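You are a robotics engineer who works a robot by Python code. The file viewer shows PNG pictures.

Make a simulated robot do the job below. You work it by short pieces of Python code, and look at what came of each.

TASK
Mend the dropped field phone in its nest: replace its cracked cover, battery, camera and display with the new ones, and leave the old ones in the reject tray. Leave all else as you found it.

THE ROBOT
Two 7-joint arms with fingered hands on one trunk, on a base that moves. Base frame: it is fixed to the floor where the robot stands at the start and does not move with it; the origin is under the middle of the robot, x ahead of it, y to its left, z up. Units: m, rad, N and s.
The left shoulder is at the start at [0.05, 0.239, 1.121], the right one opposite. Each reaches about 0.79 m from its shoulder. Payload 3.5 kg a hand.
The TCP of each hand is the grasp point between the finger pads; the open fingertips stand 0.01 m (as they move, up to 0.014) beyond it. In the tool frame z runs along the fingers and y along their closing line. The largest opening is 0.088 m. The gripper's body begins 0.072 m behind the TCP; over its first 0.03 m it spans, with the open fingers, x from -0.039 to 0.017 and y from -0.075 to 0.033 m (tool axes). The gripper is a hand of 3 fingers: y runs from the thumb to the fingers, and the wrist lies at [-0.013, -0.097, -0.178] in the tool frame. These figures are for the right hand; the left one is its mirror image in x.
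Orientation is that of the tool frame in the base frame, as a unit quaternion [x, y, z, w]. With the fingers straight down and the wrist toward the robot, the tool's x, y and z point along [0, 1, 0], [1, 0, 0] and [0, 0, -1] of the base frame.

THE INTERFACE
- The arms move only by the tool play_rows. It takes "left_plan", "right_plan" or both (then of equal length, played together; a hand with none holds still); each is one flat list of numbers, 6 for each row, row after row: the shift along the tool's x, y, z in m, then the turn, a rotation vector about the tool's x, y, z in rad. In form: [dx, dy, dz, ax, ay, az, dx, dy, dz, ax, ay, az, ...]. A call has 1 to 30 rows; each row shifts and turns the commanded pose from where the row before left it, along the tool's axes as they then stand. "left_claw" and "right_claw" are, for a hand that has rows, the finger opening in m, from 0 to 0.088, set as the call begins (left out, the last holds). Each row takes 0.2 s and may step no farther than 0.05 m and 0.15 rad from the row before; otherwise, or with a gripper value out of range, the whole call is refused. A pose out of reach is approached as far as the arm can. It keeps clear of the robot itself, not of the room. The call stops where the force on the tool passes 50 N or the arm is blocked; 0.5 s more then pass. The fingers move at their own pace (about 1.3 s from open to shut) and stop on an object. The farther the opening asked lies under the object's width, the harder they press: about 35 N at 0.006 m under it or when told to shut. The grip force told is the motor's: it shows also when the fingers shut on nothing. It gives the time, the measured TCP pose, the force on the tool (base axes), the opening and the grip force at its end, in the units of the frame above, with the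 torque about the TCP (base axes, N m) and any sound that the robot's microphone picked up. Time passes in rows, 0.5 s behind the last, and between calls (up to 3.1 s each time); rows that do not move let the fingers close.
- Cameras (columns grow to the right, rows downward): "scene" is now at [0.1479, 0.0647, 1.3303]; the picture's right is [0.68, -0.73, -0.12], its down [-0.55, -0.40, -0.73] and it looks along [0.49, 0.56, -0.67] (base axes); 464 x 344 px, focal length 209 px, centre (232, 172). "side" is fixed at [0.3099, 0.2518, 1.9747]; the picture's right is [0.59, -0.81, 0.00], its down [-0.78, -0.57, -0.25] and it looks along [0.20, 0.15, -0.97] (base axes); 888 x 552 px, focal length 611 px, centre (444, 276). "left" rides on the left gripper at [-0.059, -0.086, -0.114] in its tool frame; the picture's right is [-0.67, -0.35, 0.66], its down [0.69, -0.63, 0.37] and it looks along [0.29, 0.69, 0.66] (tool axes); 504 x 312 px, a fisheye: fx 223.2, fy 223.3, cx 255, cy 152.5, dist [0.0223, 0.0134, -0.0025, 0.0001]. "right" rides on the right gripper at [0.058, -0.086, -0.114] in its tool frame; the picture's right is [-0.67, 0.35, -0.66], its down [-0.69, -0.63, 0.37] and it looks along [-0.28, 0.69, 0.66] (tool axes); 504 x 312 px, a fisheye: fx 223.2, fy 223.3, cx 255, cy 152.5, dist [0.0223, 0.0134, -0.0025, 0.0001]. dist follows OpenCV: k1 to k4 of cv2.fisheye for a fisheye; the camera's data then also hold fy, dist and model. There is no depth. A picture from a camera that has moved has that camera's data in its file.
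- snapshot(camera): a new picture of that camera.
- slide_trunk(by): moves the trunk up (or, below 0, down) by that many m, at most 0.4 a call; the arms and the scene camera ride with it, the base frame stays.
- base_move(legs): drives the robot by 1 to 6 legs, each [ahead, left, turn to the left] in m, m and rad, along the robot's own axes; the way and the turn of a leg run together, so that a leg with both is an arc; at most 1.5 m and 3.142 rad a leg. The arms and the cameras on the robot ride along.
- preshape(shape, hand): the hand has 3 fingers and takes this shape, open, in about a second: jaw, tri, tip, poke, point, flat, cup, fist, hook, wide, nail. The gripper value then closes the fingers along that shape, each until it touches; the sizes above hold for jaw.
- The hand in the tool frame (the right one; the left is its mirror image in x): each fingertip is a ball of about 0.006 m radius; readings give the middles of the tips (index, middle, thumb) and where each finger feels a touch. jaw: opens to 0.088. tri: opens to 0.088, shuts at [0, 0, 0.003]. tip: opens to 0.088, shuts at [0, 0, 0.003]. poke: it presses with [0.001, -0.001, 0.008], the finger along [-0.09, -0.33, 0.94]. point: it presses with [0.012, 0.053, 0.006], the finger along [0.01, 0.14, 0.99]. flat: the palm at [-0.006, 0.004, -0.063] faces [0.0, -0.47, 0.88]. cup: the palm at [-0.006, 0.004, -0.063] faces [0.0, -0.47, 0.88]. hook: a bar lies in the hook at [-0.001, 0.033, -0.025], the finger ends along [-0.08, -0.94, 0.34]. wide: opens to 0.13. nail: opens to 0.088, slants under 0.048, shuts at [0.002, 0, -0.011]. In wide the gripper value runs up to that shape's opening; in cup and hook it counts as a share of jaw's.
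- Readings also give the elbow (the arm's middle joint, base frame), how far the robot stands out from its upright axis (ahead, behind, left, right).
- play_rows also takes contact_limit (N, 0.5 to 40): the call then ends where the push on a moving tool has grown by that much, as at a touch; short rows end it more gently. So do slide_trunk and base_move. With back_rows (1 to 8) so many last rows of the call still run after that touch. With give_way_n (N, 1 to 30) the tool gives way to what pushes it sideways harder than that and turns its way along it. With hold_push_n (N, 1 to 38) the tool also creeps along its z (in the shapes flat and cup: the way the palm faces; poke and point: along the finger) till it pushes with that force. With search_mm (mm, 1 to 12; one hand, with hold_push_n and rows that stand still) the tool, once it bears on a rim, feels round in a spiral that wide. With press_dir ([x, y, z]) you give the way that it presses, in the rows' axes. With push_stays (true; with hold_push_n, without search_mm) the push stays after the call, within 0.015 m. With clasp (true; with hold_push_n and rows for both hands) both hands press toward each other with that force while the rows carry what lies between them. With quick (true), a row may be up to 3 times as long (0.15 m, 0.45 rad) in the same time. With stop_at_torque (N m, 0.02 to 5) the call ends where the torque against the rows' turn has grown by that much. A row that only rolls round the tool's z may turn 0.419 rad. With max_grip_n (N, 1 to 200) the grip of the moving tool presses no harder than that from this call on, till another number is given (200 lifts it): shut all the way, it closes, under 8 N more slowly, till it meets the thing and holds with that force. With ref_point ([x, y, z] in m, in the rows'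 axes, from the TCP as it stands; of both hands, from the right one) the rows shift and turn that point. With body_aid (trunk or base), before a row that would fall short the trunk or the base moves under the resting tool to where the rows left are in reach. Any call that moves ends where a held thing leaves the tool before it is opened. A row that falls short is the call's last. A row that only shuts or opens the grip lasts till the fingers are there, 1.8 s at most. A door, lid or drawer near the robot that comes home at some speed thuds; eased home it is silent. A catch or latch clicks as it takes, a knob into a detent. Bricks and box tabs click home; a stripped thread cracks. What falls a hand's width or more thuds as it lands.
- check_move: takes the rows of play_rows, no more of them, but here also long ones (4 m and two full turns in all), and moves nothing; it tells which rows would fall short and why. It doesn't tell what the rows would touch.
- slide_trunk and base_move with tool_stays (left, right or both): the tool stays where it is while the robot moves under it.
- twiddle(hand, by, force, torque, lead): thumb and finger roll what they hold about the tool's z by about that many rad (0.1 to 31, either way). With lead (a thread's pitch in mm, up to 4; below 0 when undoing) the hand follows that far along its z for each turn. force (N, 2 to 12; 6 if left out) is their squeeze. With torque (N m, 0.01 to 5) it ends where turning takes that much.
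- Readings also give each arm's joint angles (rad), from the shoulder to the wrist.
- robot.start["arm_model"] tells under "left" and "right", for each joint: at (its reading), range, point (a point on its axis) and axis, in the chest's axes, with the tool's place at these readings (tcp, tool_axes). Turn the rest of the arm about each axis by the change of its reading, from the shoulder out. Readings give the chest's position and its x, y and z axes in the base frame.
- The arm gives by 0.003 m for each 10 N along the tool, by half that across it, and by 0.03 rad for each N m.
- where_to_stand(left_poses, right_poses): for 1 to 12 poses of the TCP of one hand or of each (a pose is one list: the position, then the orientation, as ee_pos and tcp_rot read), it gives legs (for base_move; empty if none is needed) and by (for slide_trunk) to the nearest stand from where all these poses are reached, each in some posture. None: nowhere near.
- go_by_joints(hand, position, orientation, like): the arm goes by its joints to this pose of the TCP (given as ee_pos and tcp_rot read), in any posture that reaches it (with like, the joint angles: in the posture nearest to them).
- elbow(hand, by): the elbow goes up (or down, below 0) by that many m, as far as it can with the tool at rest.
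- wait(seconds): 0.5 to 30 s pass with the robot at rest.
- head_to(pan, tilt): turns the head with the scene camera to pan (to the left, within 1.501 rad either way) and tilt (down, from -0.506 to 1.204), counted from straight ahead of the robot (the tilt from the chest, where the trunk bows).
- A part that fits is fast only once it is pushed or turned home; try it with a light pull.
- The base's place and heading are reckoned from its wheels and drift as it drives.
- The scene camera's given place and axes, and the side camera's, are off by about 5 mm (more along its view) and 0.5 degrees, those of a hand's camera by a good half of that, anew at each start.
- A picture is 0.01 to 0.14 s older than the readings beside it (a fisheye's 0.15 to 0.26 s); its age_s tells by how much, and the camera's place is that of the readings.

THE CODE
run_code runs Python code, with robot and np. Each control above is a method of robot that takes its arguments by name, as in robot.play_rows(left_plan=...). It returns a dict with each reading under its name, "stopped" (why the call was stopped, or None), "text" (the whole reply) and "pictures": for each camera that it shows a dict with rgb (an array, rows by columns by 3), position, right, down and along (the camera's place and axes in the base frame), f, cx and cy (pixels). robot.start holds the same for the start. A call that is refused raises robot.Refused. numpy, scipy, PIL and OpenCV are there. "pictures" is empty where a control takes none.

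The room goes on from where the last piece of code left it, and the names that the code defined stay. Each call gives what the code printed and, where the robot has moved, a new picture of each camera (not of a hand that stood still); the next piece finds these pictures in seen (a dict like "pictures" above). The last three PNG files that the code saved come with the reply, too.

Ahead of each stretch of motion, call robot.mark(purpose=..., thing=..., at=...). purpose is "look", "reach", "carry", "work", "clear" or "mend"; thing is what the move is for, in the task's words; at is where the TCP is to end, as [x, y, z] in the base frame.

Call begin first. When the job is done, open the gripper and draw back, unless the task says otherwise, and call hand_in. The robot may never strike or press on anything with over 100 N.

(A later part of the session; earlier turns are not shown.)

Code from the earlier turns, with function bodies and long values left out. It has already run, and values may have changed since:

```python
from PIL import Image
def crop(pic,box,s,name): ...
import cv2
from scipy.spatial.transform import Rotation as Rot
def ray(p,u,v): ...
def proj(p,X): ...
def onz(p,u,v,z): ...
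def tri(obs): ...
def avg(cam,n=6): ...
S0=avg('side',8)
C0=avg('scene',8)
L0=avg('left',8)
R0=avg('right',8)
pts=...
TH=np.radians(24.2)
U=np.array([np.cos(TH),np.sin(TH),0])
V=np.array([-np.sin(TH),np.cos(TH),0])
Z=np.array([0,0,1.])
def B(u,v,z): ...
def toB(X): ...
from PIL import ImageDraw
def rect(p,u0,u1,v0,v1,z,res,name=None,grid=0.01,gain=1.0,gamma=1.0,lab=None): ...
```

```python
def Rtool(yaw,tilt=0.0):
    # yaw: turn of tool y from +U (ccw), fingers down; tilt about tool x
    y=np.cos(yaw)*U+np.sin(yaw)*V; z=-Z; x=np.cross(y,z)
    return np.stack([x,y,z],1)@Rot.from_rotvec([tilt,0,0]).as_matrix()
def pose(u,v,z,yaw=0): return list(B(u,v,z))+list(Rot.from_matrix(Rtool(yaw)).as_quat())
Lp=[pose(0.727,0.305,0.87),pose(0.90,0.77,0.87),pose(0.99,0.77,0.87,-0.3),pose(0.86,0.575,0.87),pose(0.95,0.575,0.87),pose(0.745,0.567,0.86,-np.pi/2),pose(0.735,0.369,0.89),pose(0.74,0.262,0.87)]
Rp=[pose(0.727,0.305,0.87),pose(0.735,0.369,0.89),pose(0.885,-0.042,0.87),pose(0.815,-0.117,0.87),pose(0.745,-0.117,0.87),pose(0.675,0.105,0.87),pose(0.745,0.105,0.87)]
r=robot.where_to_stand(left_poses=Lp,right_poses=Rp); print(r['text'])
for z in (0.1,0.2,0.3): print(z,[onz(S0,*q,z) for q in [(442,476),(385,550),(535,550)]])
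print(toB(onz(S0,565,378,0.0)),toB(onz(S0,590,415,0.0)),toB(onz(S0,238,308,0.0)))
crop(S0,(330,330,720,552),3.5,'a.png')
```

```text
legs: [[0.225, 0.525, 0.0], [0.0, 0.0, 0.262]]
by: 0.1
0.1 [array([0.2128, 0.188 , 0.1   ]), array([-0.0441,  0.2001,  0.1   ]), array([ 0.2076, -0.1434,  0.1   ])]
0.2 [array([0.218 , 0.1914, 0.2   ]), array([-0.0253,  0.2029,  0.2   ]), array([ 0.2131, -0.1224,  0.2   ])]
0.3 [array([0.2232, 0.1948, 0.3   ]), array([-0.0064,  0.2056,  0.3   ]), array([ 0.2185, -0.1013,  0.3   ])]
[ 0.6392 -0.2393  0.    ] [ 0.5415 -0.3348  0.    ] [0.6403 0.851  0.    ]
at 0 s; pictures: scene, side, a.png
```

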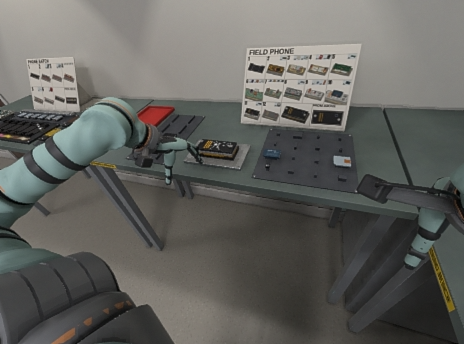

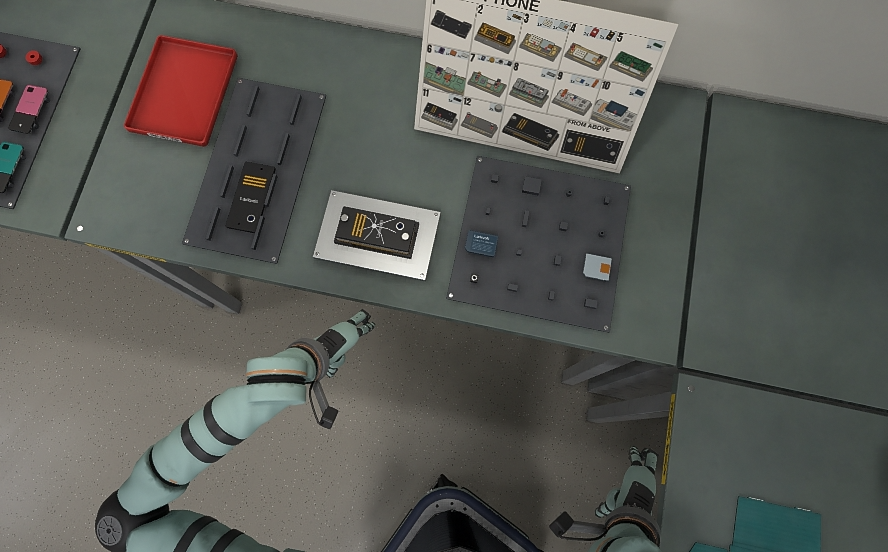

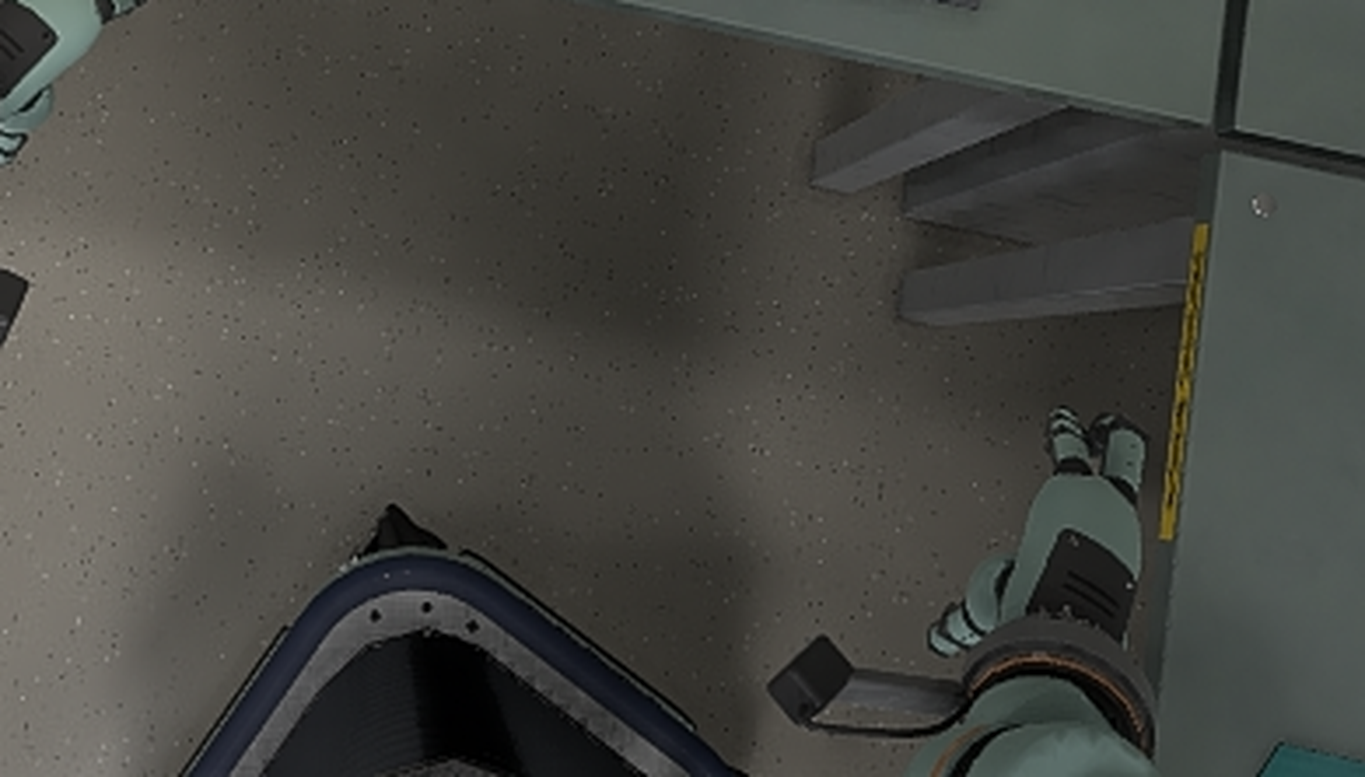

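```python
from scipy.optimize import least_squares
AM=robot.start['arm_model']
def fk_chest(h,q):
    m=AM[h]; R=np.eye(3); t=np.zeros(3); pts=[]
    for i in range(7):
        p=np.array(m['point'][i]); a=np.array(m['axis'][i]); a=a/np.linalg.norm(a)
        pts.append(R@p+t)
        Ri=Rot.from_rotvec(a*(q[i]-m['at'][i])).as_matrix(); ti=p-Ri@p
        t=R@ti+t; R=R@Ri
    return R@np.array(m['tcp'])+t, R@np.array(m['tool_axes']).T, np.array(pts)
def fk(h,q,cp,cR):
    p,R,pts=fk_chest(h,q); return cp+cR@p, cR@R, pts@cR.T+cp
st=robot.start
cp0=np.array(st['chest position']); cR0=np.array(st['chest axes']).T
for h in ('left','right'):
    p,R,pts=fk(h,st[h+'_joint angles'],cp0,cR0); print(p,st[h+'_ee_pos']); print(R); print(pts)
def ik(h,P,R,cp,cR,q0):
    rg=np.array(AM[h]['range']); mid=rg.mean(1); hw=(rg[:,1]-rg[:,0])/2
    def f(q):
        p,Rq,_=fk(h,q,cp,cR)
        return np.r_[(p-P)*10,Rot.from_matrix(Rq@R.T).as_rotvec()*2,0.01*((q-mid)/hw)**3,0.002*(q-q0)]
    s=least_squares(f,np.clip(q0,rg[:,0]+1e-3,rg[:,1]-1e-3),bounds=(rg[:,0],rg[:,1]),max_nfev=60)
    p,Rq,pts=fk(h,s.x,cp,cR)
    return s.x,np.linalg.norm(p-P),np.min(np.minimum(s.x-rg[:,0],rg[:,1]-s.x)),pts
def test(u,v,hd,dz):
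    Rz=Rot.from_rotvec([0,0,hd]).as_matrix(); cp=B(u,v,0)+Rz@cp0+Z*dz; cR=Rz@cR0
    for h,L in (('left',Lp),('right',Rp)):
        for P_ in L:
            q,e,m,pts=ik(h,np.array(P_[:3]),Rot.from_quat(P_[3:]).as_matrix(),cp,cR,np.array(st[h+'_joint angles']))
            print(h,toB(P_[:3]),'err %.4f marg %.2f'%(e,m),np.round(q,2),'elb',np.round(toB(pts[3]),2))
test(0.38,0.35,TH,0.08)
```

```text
[0.3287 0.4512 0.9889] [0.3312, 0.4529, 0.9859]
[[ 0.0004  1.      0.0007]
 [ 1.     -0.0004  0.0001]
 [ 0.      0.0007 -1.    ]]
[[ 0.0618  0.1726  1.1167]
 [ 0.0512  0.239   1.1221]
 [ 0.0178  0.3215  1.1069]
 [-0.0349  0.5258  1.0792]
 [ 0.0566  0.5246  1.1081]
 [ 0.2317  0.4639  1.1667]
 [ 0.2648  0.4638  1.1227]]
[0.4033 0.0081 1.0606] [0.4047, 0.0087, 1.0597]
[[-0.0007  0.9999 -0.0003]
 [ 1.      0.0007  0.0006]
 [ 0.0006 -0.0003 -0.9999]]
[[ 0.0618 -0.1734  1.1168]
 [ 0.0833 -0.2317  1.143 ]
 [ 0.1595 -0.2562  1.1847]
 [ 0.3455 -0.2859  1.2838]
 [ 0.3499 -0.1902  1.2775]
 [ 0.3064 -0.0048  1.2385]
 [ 0.3396 -0.0047  1.1944]]
left [0.727 0.305 0.87 ] err 0.1731 marg 0.00 [-1.15  2.57  1.06  2.48  0.79 -0.83  2.36] elb [0.65 0.77 1.31]
left [0.9  0.77 0.87] err 0.0113 marg 0.00 [-1.15  2.57  0.41  1.62 -0.2  -0.19  2.72] elb [0.64 0.78 1.3 ]
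left [0.99 0.77 0.87] err 0.0000 marg 1.14 [ 0.7   0.92 -0.29  1.18  1.47 -1.15  0.01] elb [0.61 0.8  1.05]
left [0.86  0.575 0.87 ] err 0.0000 marg 0.41 [ 0.76  1.11 -0.92  2.1   0.91 -1.43  1.63] elb [0.61 0.83 1.09]
left [0.95  0.575 0.87 ] err 0.0000 marg 0.78 [ 0.8   0.87 -0.73  1.73  0.96 -1.4   1.29] elb [0.64 0.78 1.05]
left [0.745 0.567 0.86 ] err 0.0000 marg 0.46 [ 0.44  1.16 -0.59  2.05  1.92 -1.24 -0.58] elb [0.54 0.85 1.07]
left [0.735 0.369 0.89 ] err 0.1201 marg 0.00 [-1.15  2.57  1.04  2.47  0.82 -0.92  2.36] elb [0.65 0.77 1.31]
left [0.74  0.262 0.87 ] err 0.2030 marg 0.00 [-1.15  2.57  0.89  2.49  2.86  0.78 -0.78] elb [0.64 0.77 1.3 ]
right [0.727 0.305 0.87 ] err 0.0000 marg 0.00 [ 2.1   0.24 -2.28  2.28 -2.86  1.42 -0.72] elb [0.75 0.2  1.29]
right [0.735 0.369 0.89 ] err 0.0000 marg 0.21 [ 2.12  0.19 -2.1   2.14 -2.66  1.42 -0.89] elb [0.74 0.21 1.3 ]
right [ 0.885 -0.042  0.87 ] err 0.0000 marg 0.31 [ 1.03  1.52 -1.39  1.85 -2.55  0.65 -2.17] elb [ 0.58 -0.17  1.21]
right [ 0.815 -0.117  0.87 ] err 0.0000 marg 0.40 [ 0.6   1.75 -1.09  1.91 -2.47  0.4  -2.21] elb [ 0.51 -0.19  1.23]
right [ 0.745 -0.117  0.87 ] err 0.0000 marg 0.34 [-0.53  1.65  0.03  2.04 -2.52  0.47 -2.34] elb [ 0.43 -0.19  1.22]
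right [0.675 0.105 0.87 ] err 0.0231 marg 0.00 [-0.14  1.24 -0.25  2.51 -2.86  1.23 -2.53] elb [ 0.42 -0.17  1.09]
right [0.745 0.105 0.87 ] err 0.0151 marg 0.00 [ 0.58  1.43 -0.9   2.4  -2.86  1.23 -2.19] elb [ 0.54 -0.17  1.15]
at 0 s; pictures: none, as the robot has not moved
```

```python
import time
def ik2(h,P,R,cp,cR,q0,it=60):
    rg=np.array(AM[h]['range']); q=np.array(q0,float); m=AM[h]
    ax=np.array(m['axis']); ax/=np.linalg.norm(ax,axis=1)[:,None]; pt=np.array(m['point']); at=np.array(m['at'])
    Pc=cR.T@(P-cp); Rc=cR.T@R
    for k in range(it):
        Rr=np.eye(3);t=np.zeros(3);ps=[];As=[]
        for i in range(7):
            ps.append(Rr@pt[i]+t);As.append(Rr@ax[i])
            Ri=cv2.Rodrigues(ax[i]*(q[i]-at[i]))[0]; t=Rr@(pt[i]-Ri@pt[i])+t; Rr=Rr@Ri
        p=Rr@np.array(m['tcp'])+t; Rq=Rr@np.array(m['tool_axes']).T
        ps=np.array(ps);As=np.array(As)
        J=np.r_[np.cross(As,p-ps).T,As.T*0.3]
        e=np.r_[Pc-p,0.3*cv2.Rodrigues(Rc@Rq.T)[0].ravel()]
        Jp=J.T@np.linalg.inv(J@J.T+1e-4*np.eye(6))
        g=np.exp(-(q-rg[:,0])/0.3)-np.exp(-(rg[:,1]-q)/0.3)
        dq=Jp@e+(np.eye(7)-Jp@J)@g*(0.5 if k<it-8 else 0)
        dq*=min(1,0.3/max(np.abs(dq).max(),1e-9))
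        q=np.clip(q+dq,rg[:,0],rg[:,1])
    return q,np.linalg.norm(e),np.min(np.minimum(q-rg[:,0],rg[:,1]-q)),ps@cR.T+cp
qn=np.array([0.7,1.0,-0.7,1.9,1.2,-1.4,1.0])
def test(u,v,hd,dz,verbose=False):
    Rz=Rot.from_rotvec([0,0,hd]).as_matrix(); cp=B(u,v,0)+Rz@cp0+Z*dz; cR=Rz@cR0
    out=[]
    for h,L in (('left',Lp),('right',Rp)):
        for P_ in L:
            q,e,m,pts=ik2(h,np.array(P_[:3]),Rot.from_quat(P_[3:]).as_matrix(),cp,cR,qn,40)
            out.append(m if e<0.002 else -e)
            if verbose: print(h,toB(P_[:3]),'err %.4f marg %.2f'%(e,m),np.round(q,2),'elb',np.round(toB(pts[3]),2))
    return np.array(out)
t=time.time()
for u in (0.28,0.32,0.36):
  for v in (0.32,0.38):
    for dz in (0,0.1,0.2):
        print(u,v,dz,np.round(test(u,v,TH,dz),2))
print(time.time()-t)
```

```text
0.28 0.32 0 [ 0.51  1.23 -0.01  0.72  1.19  0.63  0.36  0.64  0.44  0.58  0.95  0.8   0.55  0.    0.25]
0.28 0.32 0.1 [ 0.67  1.08 -0.04  0.87  1.11  0.79  0.51  0.64  0.6   0.67  1.1   0.94  0.69  0.18  0.41]
0.28 0.32 0.2 [ 0.67  0.7  -0.08  1.13  0.74  0.88  0.75  0.56  0.74  0.6   1.08  1.2   0.93  0.46  0.67]
0.28 0.38 0 [0.57 1.08 0.56 0.72 1.13 0.72 0.51 0.6  0.31 0.45 1.07 0.97 0.73 0.03 0.27]
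0.28 0.38 0.1 [ 0.59  1.24 -0.02  0.87  1.02  0.88  0.65  0.49  0.47  0.59  1.23  1.11  0.85  0.21  0.43]
0.28 0.38 0.2 [ 0.52  0.92 -0.07  1.03  0.74  0.97  0.7   0.39  0.74  0.75  0.93  1.08  1.1   0.48  0.69]
0.32 0.32 0 [ 0.38  1.03  0.73  0.55  0.97  0.61  0.23  0.43  0.31  0.39  0.77  0.65  0.43 -0.06  0.1 ]
0.32 0.32 0.1 [0.56 1.18 0.33 0.7  1.12 0.76 0.39 0.6  0.48 0.62 0.91 0.79 0.57 0.07 0.28]
0.32 0.32 0.2 [ 0.67  1.   -0.06  0.96  1.04  0.91  0.63  0.56  0.74  0.59  1.18  1.04  0.81  0.37  0.55]
0.32 0.38 0 [ 0.37  0.89  0.97  0.54  0.96  0.55  0.39  0.46  0.18  0.33  0.89  0.82  0.55 -0.05  0.13]
0.32 0.38 0.1 [0.54 1.03 0.74 0.7  1.1  0.7  0.53 0.46 0.36 0.48 1.03 0.95 0.73 0.1  0.3 ]
0.32 0.38 0.2 [ 0.51  1.17 -0.02  0.96  0.95  0.97  0.69  0.39  0.62  0.72  1.17  1.22  0.98  0.38  0.56]
0.36 0.32 0 [ 0.16  0.85  1.05  0.39  0.77  0.45  0.11  0.23  0.18  0.2   0.6   0.52  0.29 -0.13 -0.02]
0.36 0.32 0.1 [ 0.47  1.    0.85  0.54  0.92  0.61  0.28  0.53  0.39  0.48  0.75  0.65  0.46 -0.01  0.16]
0.36 0.32 0.2 [ 0.65  1.21 -0.    0.8   1.11  0.87  0.53  0.54  0.65  0.57  1.    0.9   0.71  0.28  0.44]
0.36 0.38 0 [ 0.17  0.72  1.24  0.38  0.76  0.39  0.2   0.27  0.06  0.21  0.72  0.7   0.42 -0.11  0.  ]
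0.36 0.38 0.1 [0.46 0.86 1.06 0.54 0.92 0.55 0.43 0.4  0.25 0.38 0.86 0.82 0.64 0.   0.18]
0.36 0.38 0.2 [0.49 1.12 0.67 0.8  1.02 0.82 0.67 0.38 0.52 0.62 1.12 1.07 0.87 0.3  0.46]
7.525839567184448
at 0 s; pictures: none, as the robot has not moved
```

```python
LOG=[]
ST=dict(robot.start)
def brief(r,h=None):
    s='t=%.1f stop=%s'%(r['time_s'],r['stopped'])
    for k in ([h] if h else ['left','right']):
        s+='\n %s B=%s w=%.4f gf=%.1f F=%s T=%s'%(k,toB(r[k+'_ee_pos']),r[k+'_grip_width'],r[k+'_gripper_force'],np.round(toB(r[k+'_wrist_force']),1),np.round(toB(r[k+'_ft_torque']),2))
    print(s)
def up(r):
    global ST
    ST=r; LOG.append({k:v for k,v in r.items() if k!='pictures'}); return r
goal=B(0.335,0.37,0)
robot.mark(purpose='reach',thing='field phone in its nest',at=list(B(0.735,0.38,1.2)))
r=up(robot.slide_trunk(by=0.17)); brief(r)
x,y,hd=r['robot x, y, heading']; th=TH-hd
d=Rot.from_rotvec([0,0,-hd]).as_matrix()[:2,:2]@(goal[:2]-[x,y])
Vm=np.array([[np.sin(th),-(1-np.cos(th))],[1-np.cos(th),np.sin(th)]])/th
al=np.linalg.solve(Vm,d); print(al,th)
r=up(robot.base_move(legs=[[float(al[0]),float(al[1]),float(th)]])); print(r['text']); brief(r)
r=up(robot.head_to(pan=0.0,tilt=1.0))
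```

```text
t=2.5 stop=None
 left B=[0.4884 0.2775 1.1545] w=0.0876 gf=0.1 F=[ 0.4  0.2 -0.8] T=[0.02 0.02 0.03]
 right B=[ 0.3737 -0.1571  1.2269] w=0.0877 gf=0.1 F=[ 0.8 -0.1  0.5] T=[-0.    0.04  0.01]
[0.2502 0.4352] 0.4193696789826277
time_s: 6.1
left_ee_pos: [0.2663, 1.0257, 1.1548]
left_tcp_rot: [0.547, 0.837, -0.001, 0.001]
left_wrist_force: [-0.3, -0.5, -0.3]
left_ft_torque: [0.02, -0.01, -0.01]
left_grip_width: 0.0876
left_gripper_force: 0.0
left_shape: jaw
left_fingertips: [[-0.0044, 0.0493, 0.0028], [0.0088, 0.0496, 0.0027], [0.0002, -0.0507, 0.0019]]
left_joint angles: [-0.658, 1.457, 0.792, 2.183, 1.752, -1.304, 0.771]
left_elbow: [-0.1065, 0.952, 1.2948]
right_ee_pos: [0.5135, 0.6511, 1.2284]
right_tcp_rot: [0.546, 0.838, 0.0, 0.0]
right_wrist_force: [0.2, -0.2, -0.1]
right_ft_torque: [0.01, 0.02, 0.0]
right_grip_width: 0.0877
right_gripper_force: 0.1
right_shape: jaw
right_fingertips: [[0.0062, 0.0492, 0.0023], [-0.0092, 0.0495, 0.003], [-0.0003, -0.0504, 0.001]]
right_joint angles: [2.159, 0.717, -1.653, 2.009, -2.152, 1.501, -1.785]
right_elbow: [0.5109, 0.338, 1.4991]
trunk travel left (down, up): [-0.369, 0.085]
robot x, y, heading: [0.1499, 0.4795, 0.421]
stands out: [0.47, 0.262, 0.601, 0.337]
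chest position: [0.1256, 0.4721, 1.2942]
chest axes: [[0.9149, 0.4032, -0.0224], [-0.4033, 0.9151, -0.0027], [0.0194, 0.0115, 0.9997]]
head pan, tilt: [0.759, 0.613]
t=6.1 stop=None
 left B=[0.6634 0.8264 1.1548] w=0.0876 gf=0.0 F=[-0.5 -0.3 -0.3] T=[ 0.01 -0.02 -0.01]
 right B=[0.7353 0.3834 1.2284] w=0.0877 gf=0.1 F=[ 0.1 -0.3 -0.1] T=[0.02 0.01 0.  ]
at 8 s; pictures: scene, right, left, side
```

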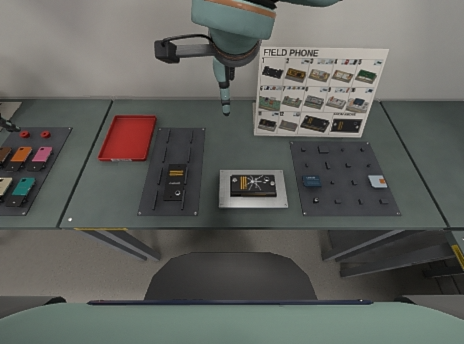

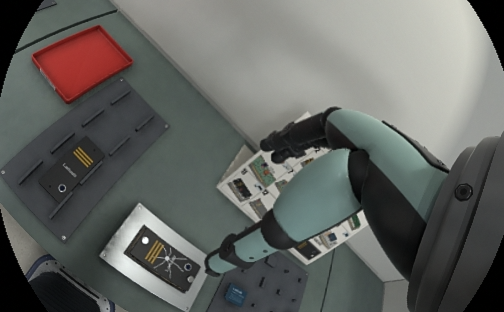

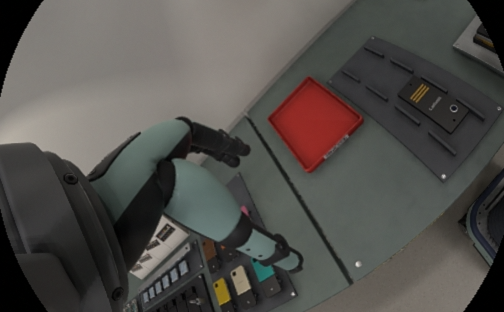

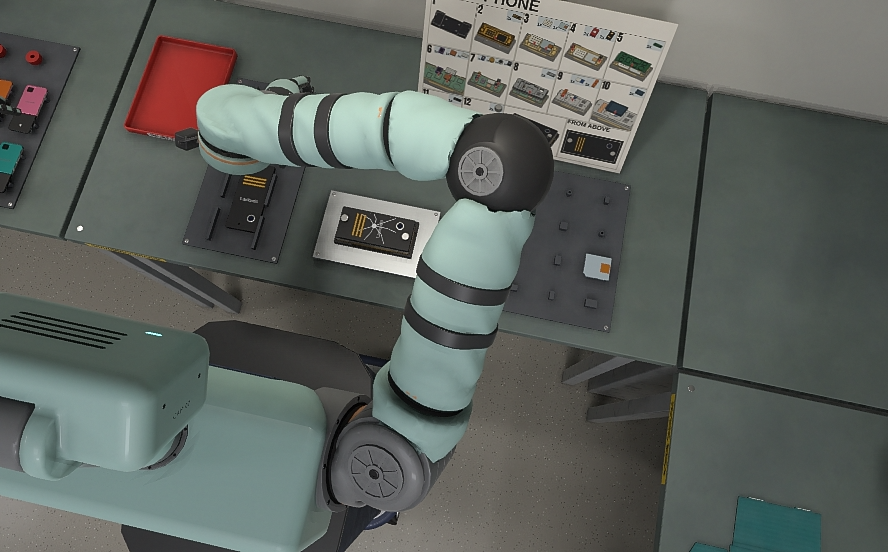

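```python
VIEWS={'S0':S0}
def chest(r=None):
    r=r or ST; return np.array(r['chest position']),np.array(r['chest axes']).T
def grab(name,cam,n=8):
    q=avg(cam,n); q['cam']=cam
    if cam in('left','right'):
        q['ee']=np.array(ST[cam+'_ee_pos']); q['quat']=np.array(ST[cam+'_tcp_rot']); q['tips']=np.array(ST[cam+'_fingertips'])
    VIEWS[name]=q; return q
for nm,q,h in (('L0',L0,'left'),('R0',R0,'right')):
    q['cam']=h; q['ee']=np.array(robot.start[h+'_ee_pos']); q['quat']=np.array(robot.start[h+'_tcp_rot']); q['tips']=np.array(robot.start[h+'_fingertips']); VIEWS[nm]=q
S0['cam']='side'
R1=grab('R1','right');L1=grab('L1','left');C1=grab('C1','scene')
cp,cR=chest()
for h,L in (('left',Lp),('right',Rp)):
    for P_ in L:
        q,e,m,pts=ik2(h,np.array(P_[:3]),Rot.from_quat(P_[3:]).as_matrix(),cp,cR,qn,40)
        print(h,toB(P_[:3]),'err %.4f marg %.2f'%(e,m),np.round(q,2),'elb',np.round(toB(pts[3]),2))
for q in (L0,L1,R0,R1):
    Rt=Rot.from_quat(q['quat']).as_matrix(); print(Rt.T@(q['position']-q['ee']),Rt.T@q['right'],Rt.T@q['down'],Rt.T@q['along'])
rect(R1,0.6,1.1,-0.05,0.9,0.853,0.0006,'a.png',grid=0.05,gamma=0.8)
rect(L1,0.6,1.1,0.2,0.9,0.853,0.0006,'b.png',grid=0.05,gamma=0.8)
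rect(C1,0.55,1.15,-0.25,0.95,0.853,0.00075,'c.png',grid=0.05,gamma=0.8)
```

```text
left [0.727 0.305 0.87 ] err 0.0000 marg 0.52 [ 0.76  0.12 -1.25  1.48  0.62 -1.75  1.99] elb [0.56 0.6  1.08]
left [0.9  0.77 0.87] err 0.0000 marg 1.02 [ 0.62  0.84 -0.72  1.06  1.11 -0.76  0.49] elb [0.53 0.81 1.14]
left [0.99 0.77 0.87] err 0.0548 marg 0.10 [ 0.99  0.5  -0.66  0.14  1.84 -0.79 -0.73] elb [0.6  0.73 1.16]
left [0.86  0.575 0.87 ] err 0.0000 marg 1.05 [ 0.63  0.66 -0.88  1.46  0.7  -1.16  1.26] elb [0.54 0.76 1.11]
left [0.95  0.575 0.87 ] err 0.0000 marg 0.88 [ 0.87  0.49 -0.93  0.92  0.82 -0.9   0.97] elb [0.6  0.7  1.14]
left [0.745 0.567 0.86 ] err 0.0000 marg 0.95 [ 0.55  0.8  -0.83  1.45  1.91 -1.21 -0.87] elb [0.52 0.8  1.12]
left [0.735 0.369 0.89 ] err 0.0000 marg 0.70 [ 0.67  0.3  -1.15  1.71  0.64 -1.8   1.9 ] elb [0.55 0.66 1.07]
left [0.74  0.262 0.87 ] err 0.0000 marg 0.39 [ 0.89 -0.01 -1.32  1.27  0.68 -1.66  2.03] elb [0.58 0.55 1.1 ]
right [0.727 0.305 0.87 ] err 0.0000 marg 0.68 [ 0.51  0.48 -1.06  1.84  0.54 -1.66  1.74] elb [0.51 0.03 1.06]
right [0.735 0.369 0.89 ] err 0.0000 marg 0.73 [ 0.66  0.33 -1.14  1.73  0.64 -1.78  1.87] elb [0.55 0.08 1.07]
right [ 0.885 -0.042  0.87 ] err 0.0000 marg 1.04 [ 0.6   0.88 -0.71  1.07  1.16 -0.74  0.42] elb [ 0.52 -0.07  1.14]
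right [ 0.815 -0.117  0.87 ] err 0.0000 marg 1.18 [ 0.39  1.09 -0.67  1.21  1.34 -0.63  0.25] elb [ 0.46 -0.12  1.16]
right [ 0.745 -0.117  0.87 ] err 0.0000 marg 1.02 [ 0.17  1.26 -0.65  1.49  1.16 -0.52  0.48] elb [ 0.4  -0.14  1.19]
right [0.675 0.105 0.87 ] err 0.0000 marg 0.41 [ 0.08  1.   -0.73  2.1   0.5  -1.2   1.4 ] elb [ 0.38 -0.11  1.12]
right [0.745 0.105 0.87 ] err 0.0000 marg 0.62 [ 0.27  0.92 -0.75  1.9   0.63 -1.16  1.3 ] elb [ 0.43 -0.09  1.11]
[-0.0597 -0.0868 -0.1131] [-0.6702 -0.3458  0.6567] [ 0.6839 -0.6313  0.3656] [0.288  0.6942 0.6596]
[-0.0582 -0.0855 -0.1138] [-0.6693 -0.3468  0.6572] [ 0.6856 -0.6291  0.3663] [0.2864 0.6958 0.6587]
[ 0.0588 -0.0852 -0.1129] [-0.6693  0.3498 -0.6554] [-0.6865 -0.6288  0.3653] [-0.2844  0.6944  0.661 ]
[ 0.058 -0.085 -0.115] [-0.6707  0.347  -0.6556] [-0.6848 -0.6293  0.3674] [-0.285   0.6953  0.6597]
at 8 s; pictures: a.png, b.png, c.png
```

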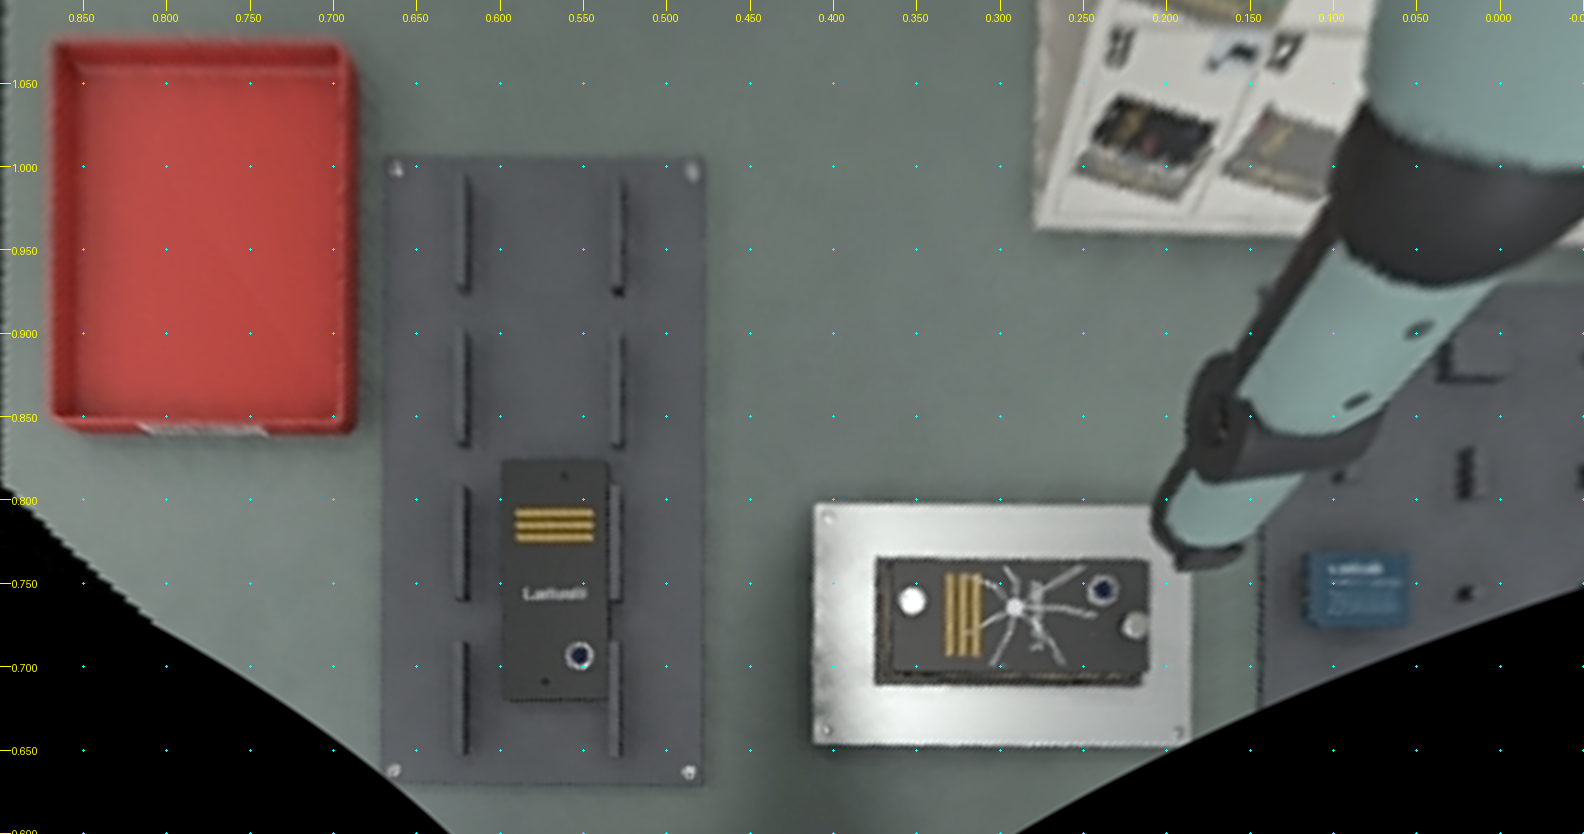

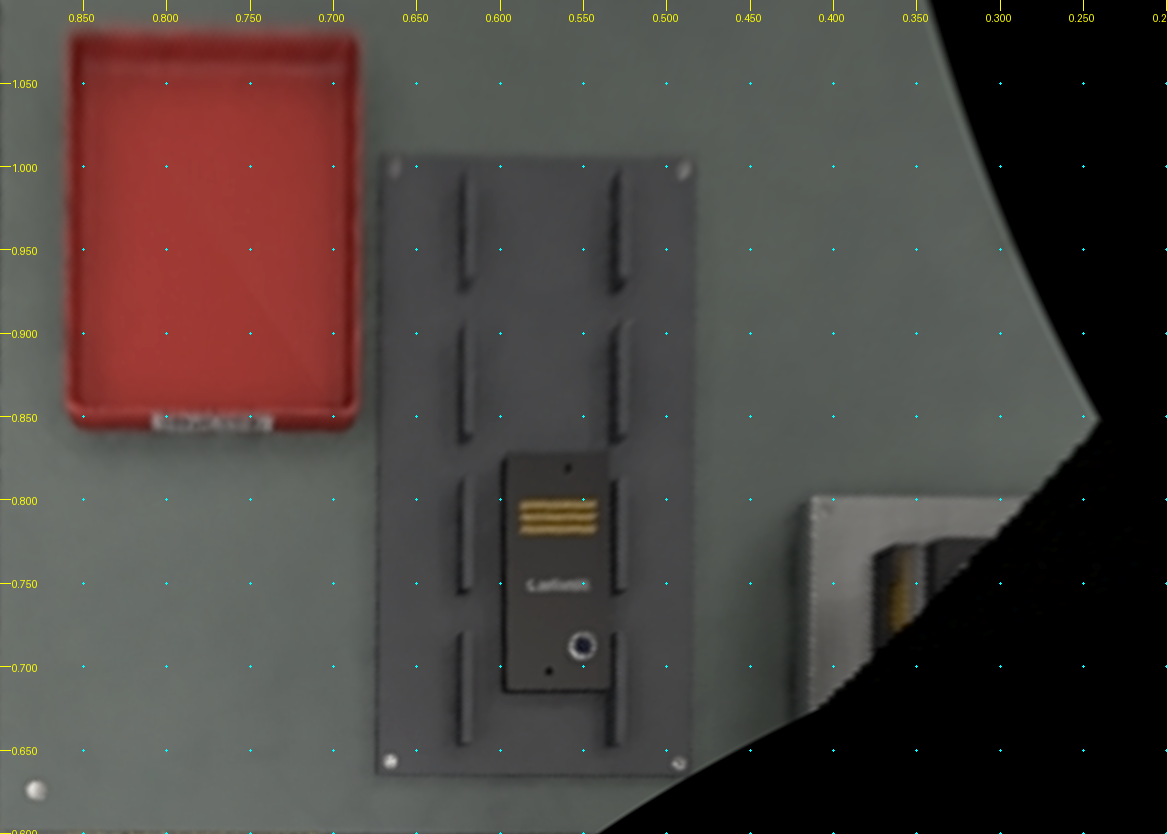

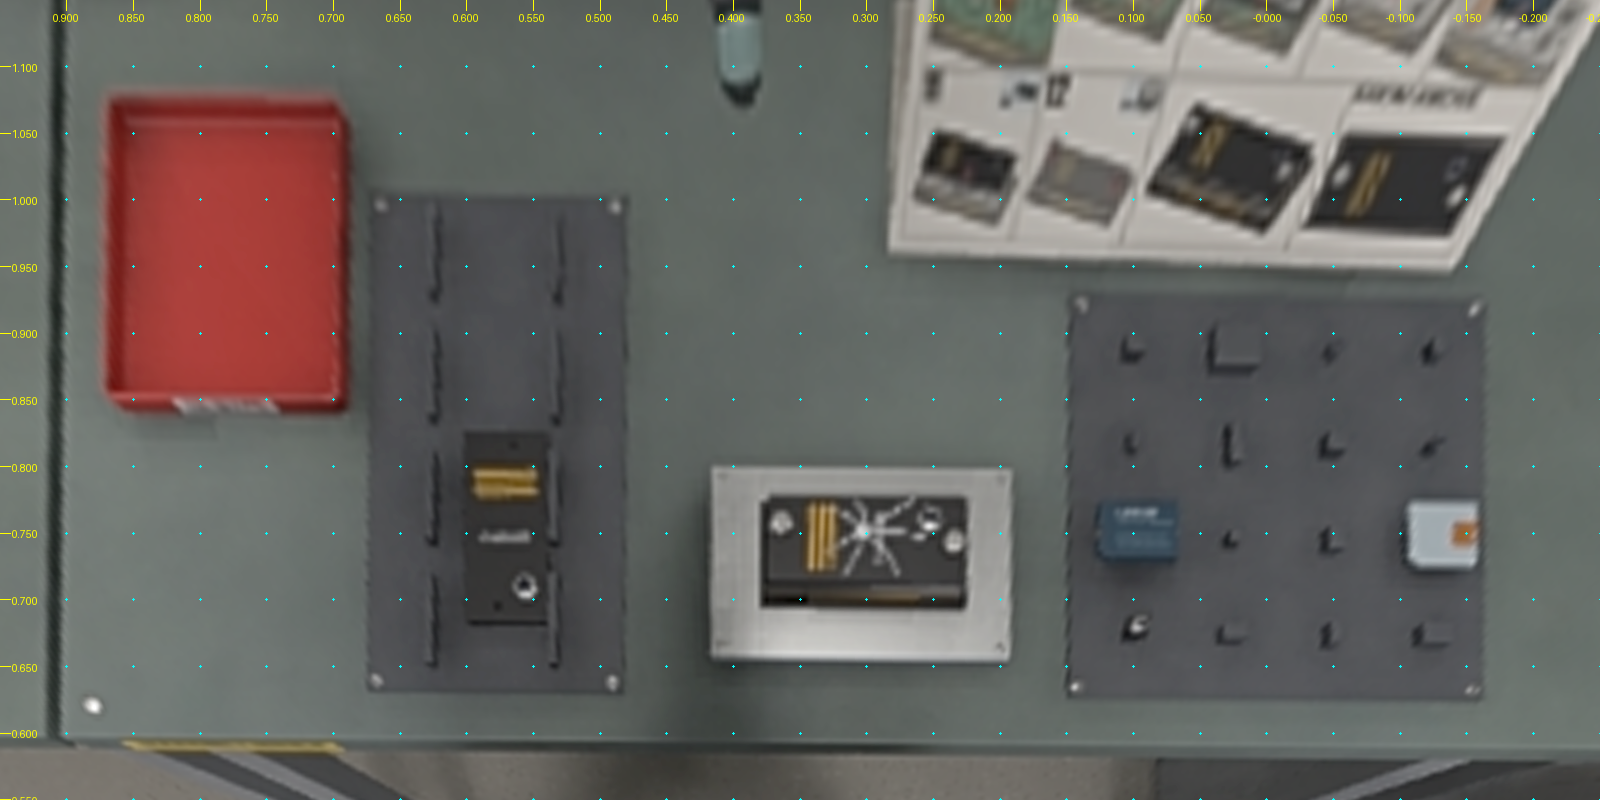

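```python
def fromrect(p,u1,v1,z,res,x,y):
    X=B(u1-y*res,v1-x*res,z); return (p,)+tuple(proj(p,X))
def ob(p,x,y):
    if p is R1 or p is L1: return fromrect(p,1.1,0.9,0.853,0.0006,x,y)
    return fromrect(p,1.15,0.95,0.853,0.00075,x,y)
for nm,o in {'scrL':[ob(R1,912,601),ob(S0,764,539),ob(C1,781,522)],
 'scrR':[ob(R1,1136,626),ob(S0,929,555),ob(C1,954,541)],
 'lens':[ob(R1,1102,590),ob(S0,909,530),ob(C1,928,518)],
 'crack':[ob(R1,1014,607),ob(S0,844,544),ob(C1,864,531)],
 'newlens':[ob(R1,580,656),ob(S0,527,592),ob(C1,525,586),ob(L1,582,646)],
 'matNR':[ob(R1,689,772),ob(S0,615,685),ob(C1,613,682),ob(L1,679,763)],
 'matNL':[ob(R1,393,770),ob(S0,383,685),ob(C1,376,680),ob(L1,390,762)],
 'matFR':[ob(R1,692,172),ob(S0,615,213),ob(C1,616,207),ob(L1,684,171)],
 'plNR':[ob(R1,1179,733),ob(S0,993,648),ob(C1,999,647)],
 'plNL':[ob(R1,826,730),ob(S0,720,649),ob(C1,722,644)],
 }.items():
    X,r=tri(o); print(nm,toB(X),np.round(r,1).tolist())
crop(R1,(95,195,225,312),9,'a.png')
crop(L1,(440,0,504,70),12,'b.png')
crop(L0,(180,100,280,200),10,'c.png')
```

```text
scrL [0.7289 0.364  0.9069] [[-0.8, -0.1], [-0.0, -0.2], [0.4, -0.1]]
scrR [0.7155 0.2457 0.9093] [[-0.7, -0.2], [-0.1, 0.4], [0.4, -0.4]]
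lens [0.7359 0.2613 0.9017] [[-1.0, -0.3], [-0.2, 0.3], [0.6, -0.5]]
crack [0.7266 0.3074 0.901 ] [[-0.6, 0.1], [0.2, 0.1], [0.1, -0.3]]
newlens [0.7072 0.5531 0.8581] [[-0.3, -1.3], [0.2, -1.3], [0.5, 0.2], [1.5, 0.9]]
matNR [0.639  0.4895 0.8497] [[-0.3, -1.8], [0.5, -1.0], [0.4, 0.2], [1.8, 0.8]]
matNL [0.6394 0.6657 0.852 ] [[0.2, -0.9], [-0.7, -1.7], [0.8, 0.3], [1.4, 1.4]]
matFR [0.9947 0.488  0.853 ] [[-1.4, -0.4], [0.9, -1.8], [-0.0, 0.0], [1.1, -0.1]]
plNR [0.6591 0.2037 0.8706] [[-0.9, -0.1], [-0.1, 0.2], [0.5, -0.5]]
plNL [0.661  0.4066 0.8665] [[-0.7, -0.1], [-0.0, -0.6], [0.4, 0.1]]
at 8 s; pictures: a.png, b.png, c.png
```

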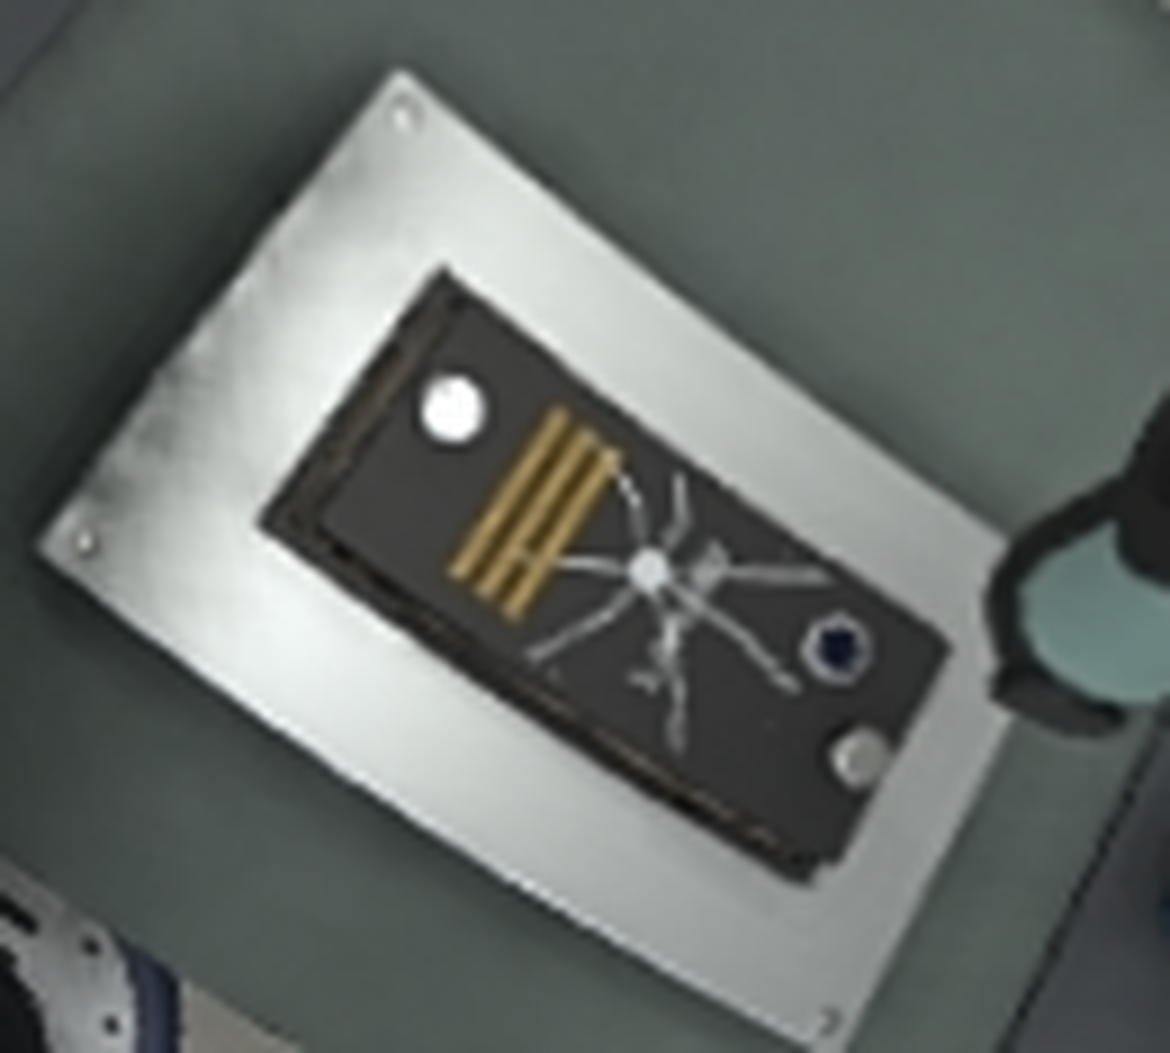

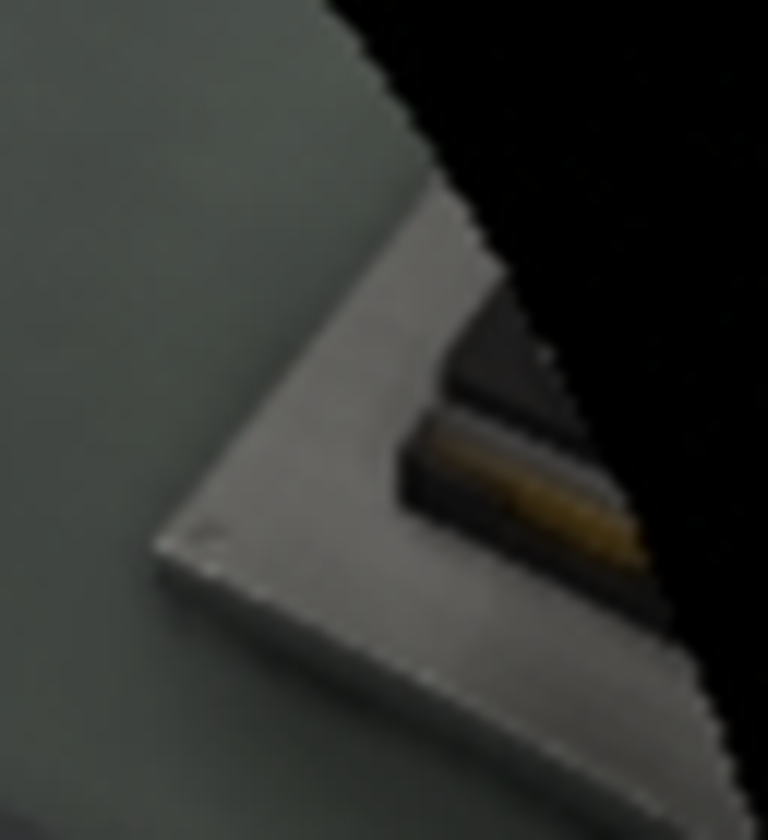

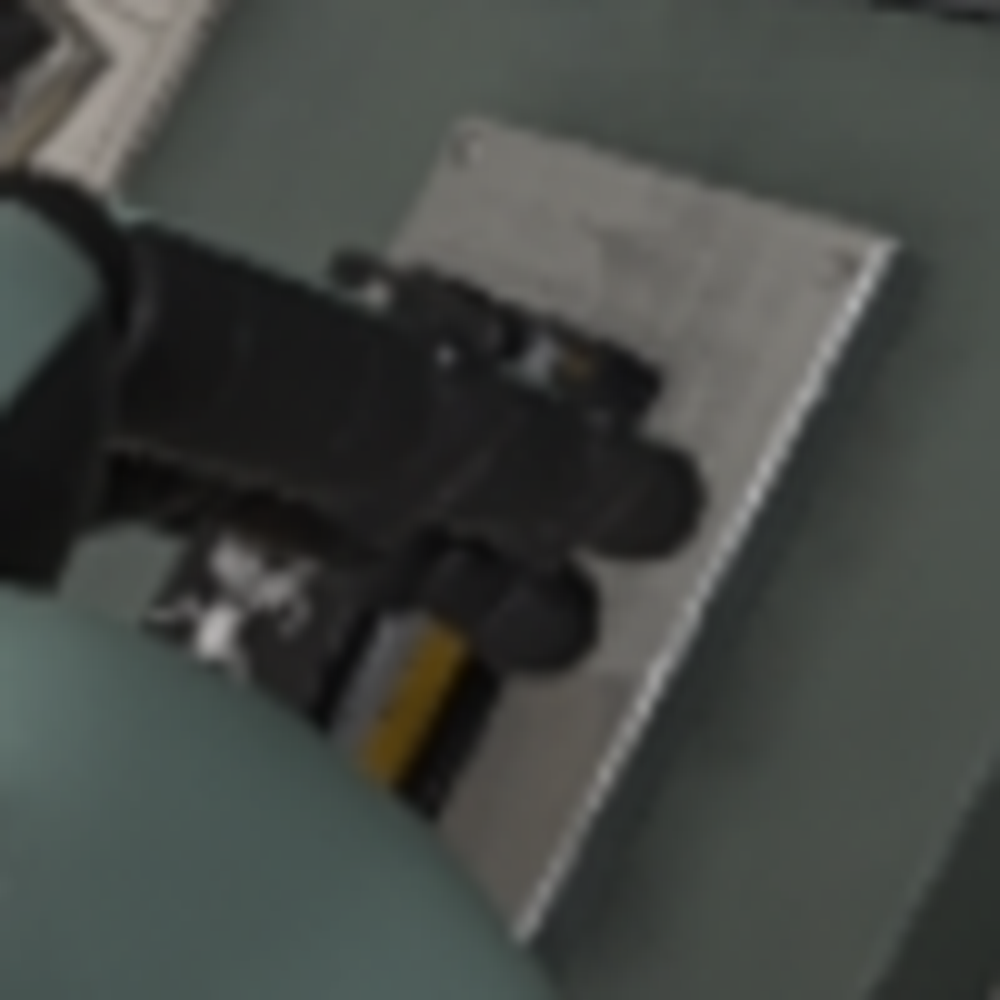

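```python
cp,cR=chest()
q0=np.array(ST['right_joint angles'])
q1,e,m,pts=ik2('right',B(0.7155,0.2457,1.0),Rtool(0),cp,cR,qn,60); print(q1,e,m)
for s in np.linspace(0,1,11):
    p,R,pts=fk('right',q0+(q1-q0)*s,cp,cR)
    print(round(s,1),toB(p),'z',toB(R[:,2]),'cam',toB(p+R@[0.058,-0.086,-0.114]),'wr',toB(pts[6]))
```

```text
[ 0.6598  0.7757 -0.9423  2.2582  1.0294 -1.9927  1.9307] 2.2887833992611187e-16 0.25504500728557344
0.0 [0.734  0.3813 1.2297] z [ 0.0023  0.002  -1.    ] cam [0.6482 0.4397 1.3436] wr [0.6699 0.3688 1.3633]
0.1 [0.6735 0.4382 1.1958] z [-0.3412  0.4116 -0.8451] cam [0.6471 0.45   1.3471] wr [0.6582 0.3761 1.3301]
0.2 [0.6245 0.489  1.2086] z [-0.5003  0.7565 -0.4212] cam [0.6657 0.4444 1.3503] wr [0.6452 0.3823 1.3102]
0.3 [0.6121 0.5221 1.2505] z [-0.3356  0.9389  0.0769] cam [0.6955 0.4236 1.3347] wr [0.6384 0.3848 1.3014]
0.4 [0.6424 0.5294 1.2906] z [0.0995 0.9157 0.3893] cam [0.7174 0.3949 1.2951] wr [0.6421 0.3808 1.2966]
0.5 [0.7004 0.5098 1.3017] z [0.5856 0.7246 0.3633] cam [0.7172 0.3682 1.2431] wr [0.6549 0.3688 1.2878]
0.6 [0.7597 0.4683 1.2726] z [0.8861 0.4616 0.0426] cam [0.6962 0.3501 1.1967] wr [0.671  0.3489 1.2691]
0.7 [0.7964 0.4139 1.2101] z [ 0.8924  0.2267 -0.3901] cam [0.6683 0.3402 1.1664] wr [0.6826 0.3228 1.2398]
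0.8 [0.7987 0.355  1.1321] z [ 0.6578  0.0765 -0.7493] cam [0.6471 0.3328 1.1489] wr [0.6837 0.2932 1.2035]
0.9 [0.768  0.2979 1.0578] z [ 0.3197  0.0121 -0.9474] cam [0.6361 0.3217 1.1339] wr [0.6726 0.2626 1.1664]
1.0 [0.7155 0.2457 1.    ] z [-0. -0. -1.] cam [0.6295 0.3037 1.114 ] wr [0.6518 0.233  1.1338]
at 8 s; pictures: none, as the robot has not moved
```

```python
robot.mark(purpose='reach',thing='right thumb screw of the cover',at=list(B(0.7155,0.2457,0.905)))
r=up(robot.preshape(shape='tip',hand='right')); print(r['right_fingertips'],r['right_grip_width'])
q1,e,m,pts=ik2('right',B(0.7155,0.2457,0.975),Rtool(0),cp,cR,qn,60)
Pq=pose(0.7155,0.2457,0.975)
r=up(robot.go_by_joints(hand='right',position=Pq[:3],orientation=Pq[3:],like=[float(x) for x in q1])); print(r['text']); brief(r)
R2=grab('R2','right')
print(toB(R2['position']),R2['right'],R2['down'],R2['along'])
crop(R2,(0,0,504,312),3,'a.png')
```

```text
[[0.0013, 0.0488, 0.0024], [-0.0075, -0.0028, -0.0386], [-0.0003, -0.0504, 0.001]] 0.088
time_s: 12.7
left_ee_pos: [0.2666, 1.0256, 1.1558]
left_tcp_rot: [0.547, 0.837, -0.001, 0.0]
left_wrist_force: [-0.5, -0.3, 0.3]
left_ft_torque: [-0.03, 0.02, 0.02]
left_grip_width: 0.0876
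left_gripper_force: 0.0
left_shape: jaw
left_fingertips: [[-0.0044, 0.0493, 0.0028], [0.0088, 0.0496, 0.0027], [0.0002, -0.0507, 0.0019]]
left_joint angles: [-0.651, 1.454, 0.785, 2.18, 1.752, -1.307, 0.768]
left_elbow: [-0.1104, 0.9538, 1.2931]
right_ee_pos: [0.5512, 0.5182, 0.9744]
right_tcp_rot: [0.544, 0.839, 0.0, -0.001]
right_wrist_force: [-0.2, 0.1, 0.1]
right_ft_torque: [0.01, 0.0, 0.01]
right_grip_width: 0.0879
right_gripper_force: 0.0
right_shape: tip
right_fingertips: [[-0.0001, 0.0489, 0.0018], [-0.0075, -0.0034, -0.0401], [-0.0003, -0.0504, 0.001]]
right_joint angles: [0.579, 0.74, -0.927, 2.217, 0.922, -1.929, 1.85]
right_elbow: [0.4884, 0.178, 1.1095]
trunk travel left (down, up): [-0.369, 0.085]
robot x, y, heading: [0.1499, 0.4794, 0.421]
stands out: [0.443, 0.262, 0.599, 0.479]
chest position: [0.1245, 0.4691, 1.2961]
chest axes: [[0.9149, 0.4032, -0.0215], [-0.4033, 0.9151, -0.0009], [0.0193, 0.0095, 0.9998]]
head pan, tilt: [-0.002, 1.002]
t=12.7 stop=None
 left B=[0.6636 0.8262 1.1558] w=0.0876 gf=0.0 F=[-0.6 -0.1  0.3] T=[-0.02  0.03  0.02]
 right B=[0.7152 0.2467 0.9744] w=0.0879 gf=0.0 F=[-0.1  0.2  0.1] T=[ 0.01 -0.    0.01]
[0.6303 0.3035 1.091 ] [ 0.595  -0.4702  0.6519] [-0.295  -0.8821 -0.3671] [ 0.7476  0.0262 -0.6636]
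at 13 s; pictures: scene, right, side, a.png
```

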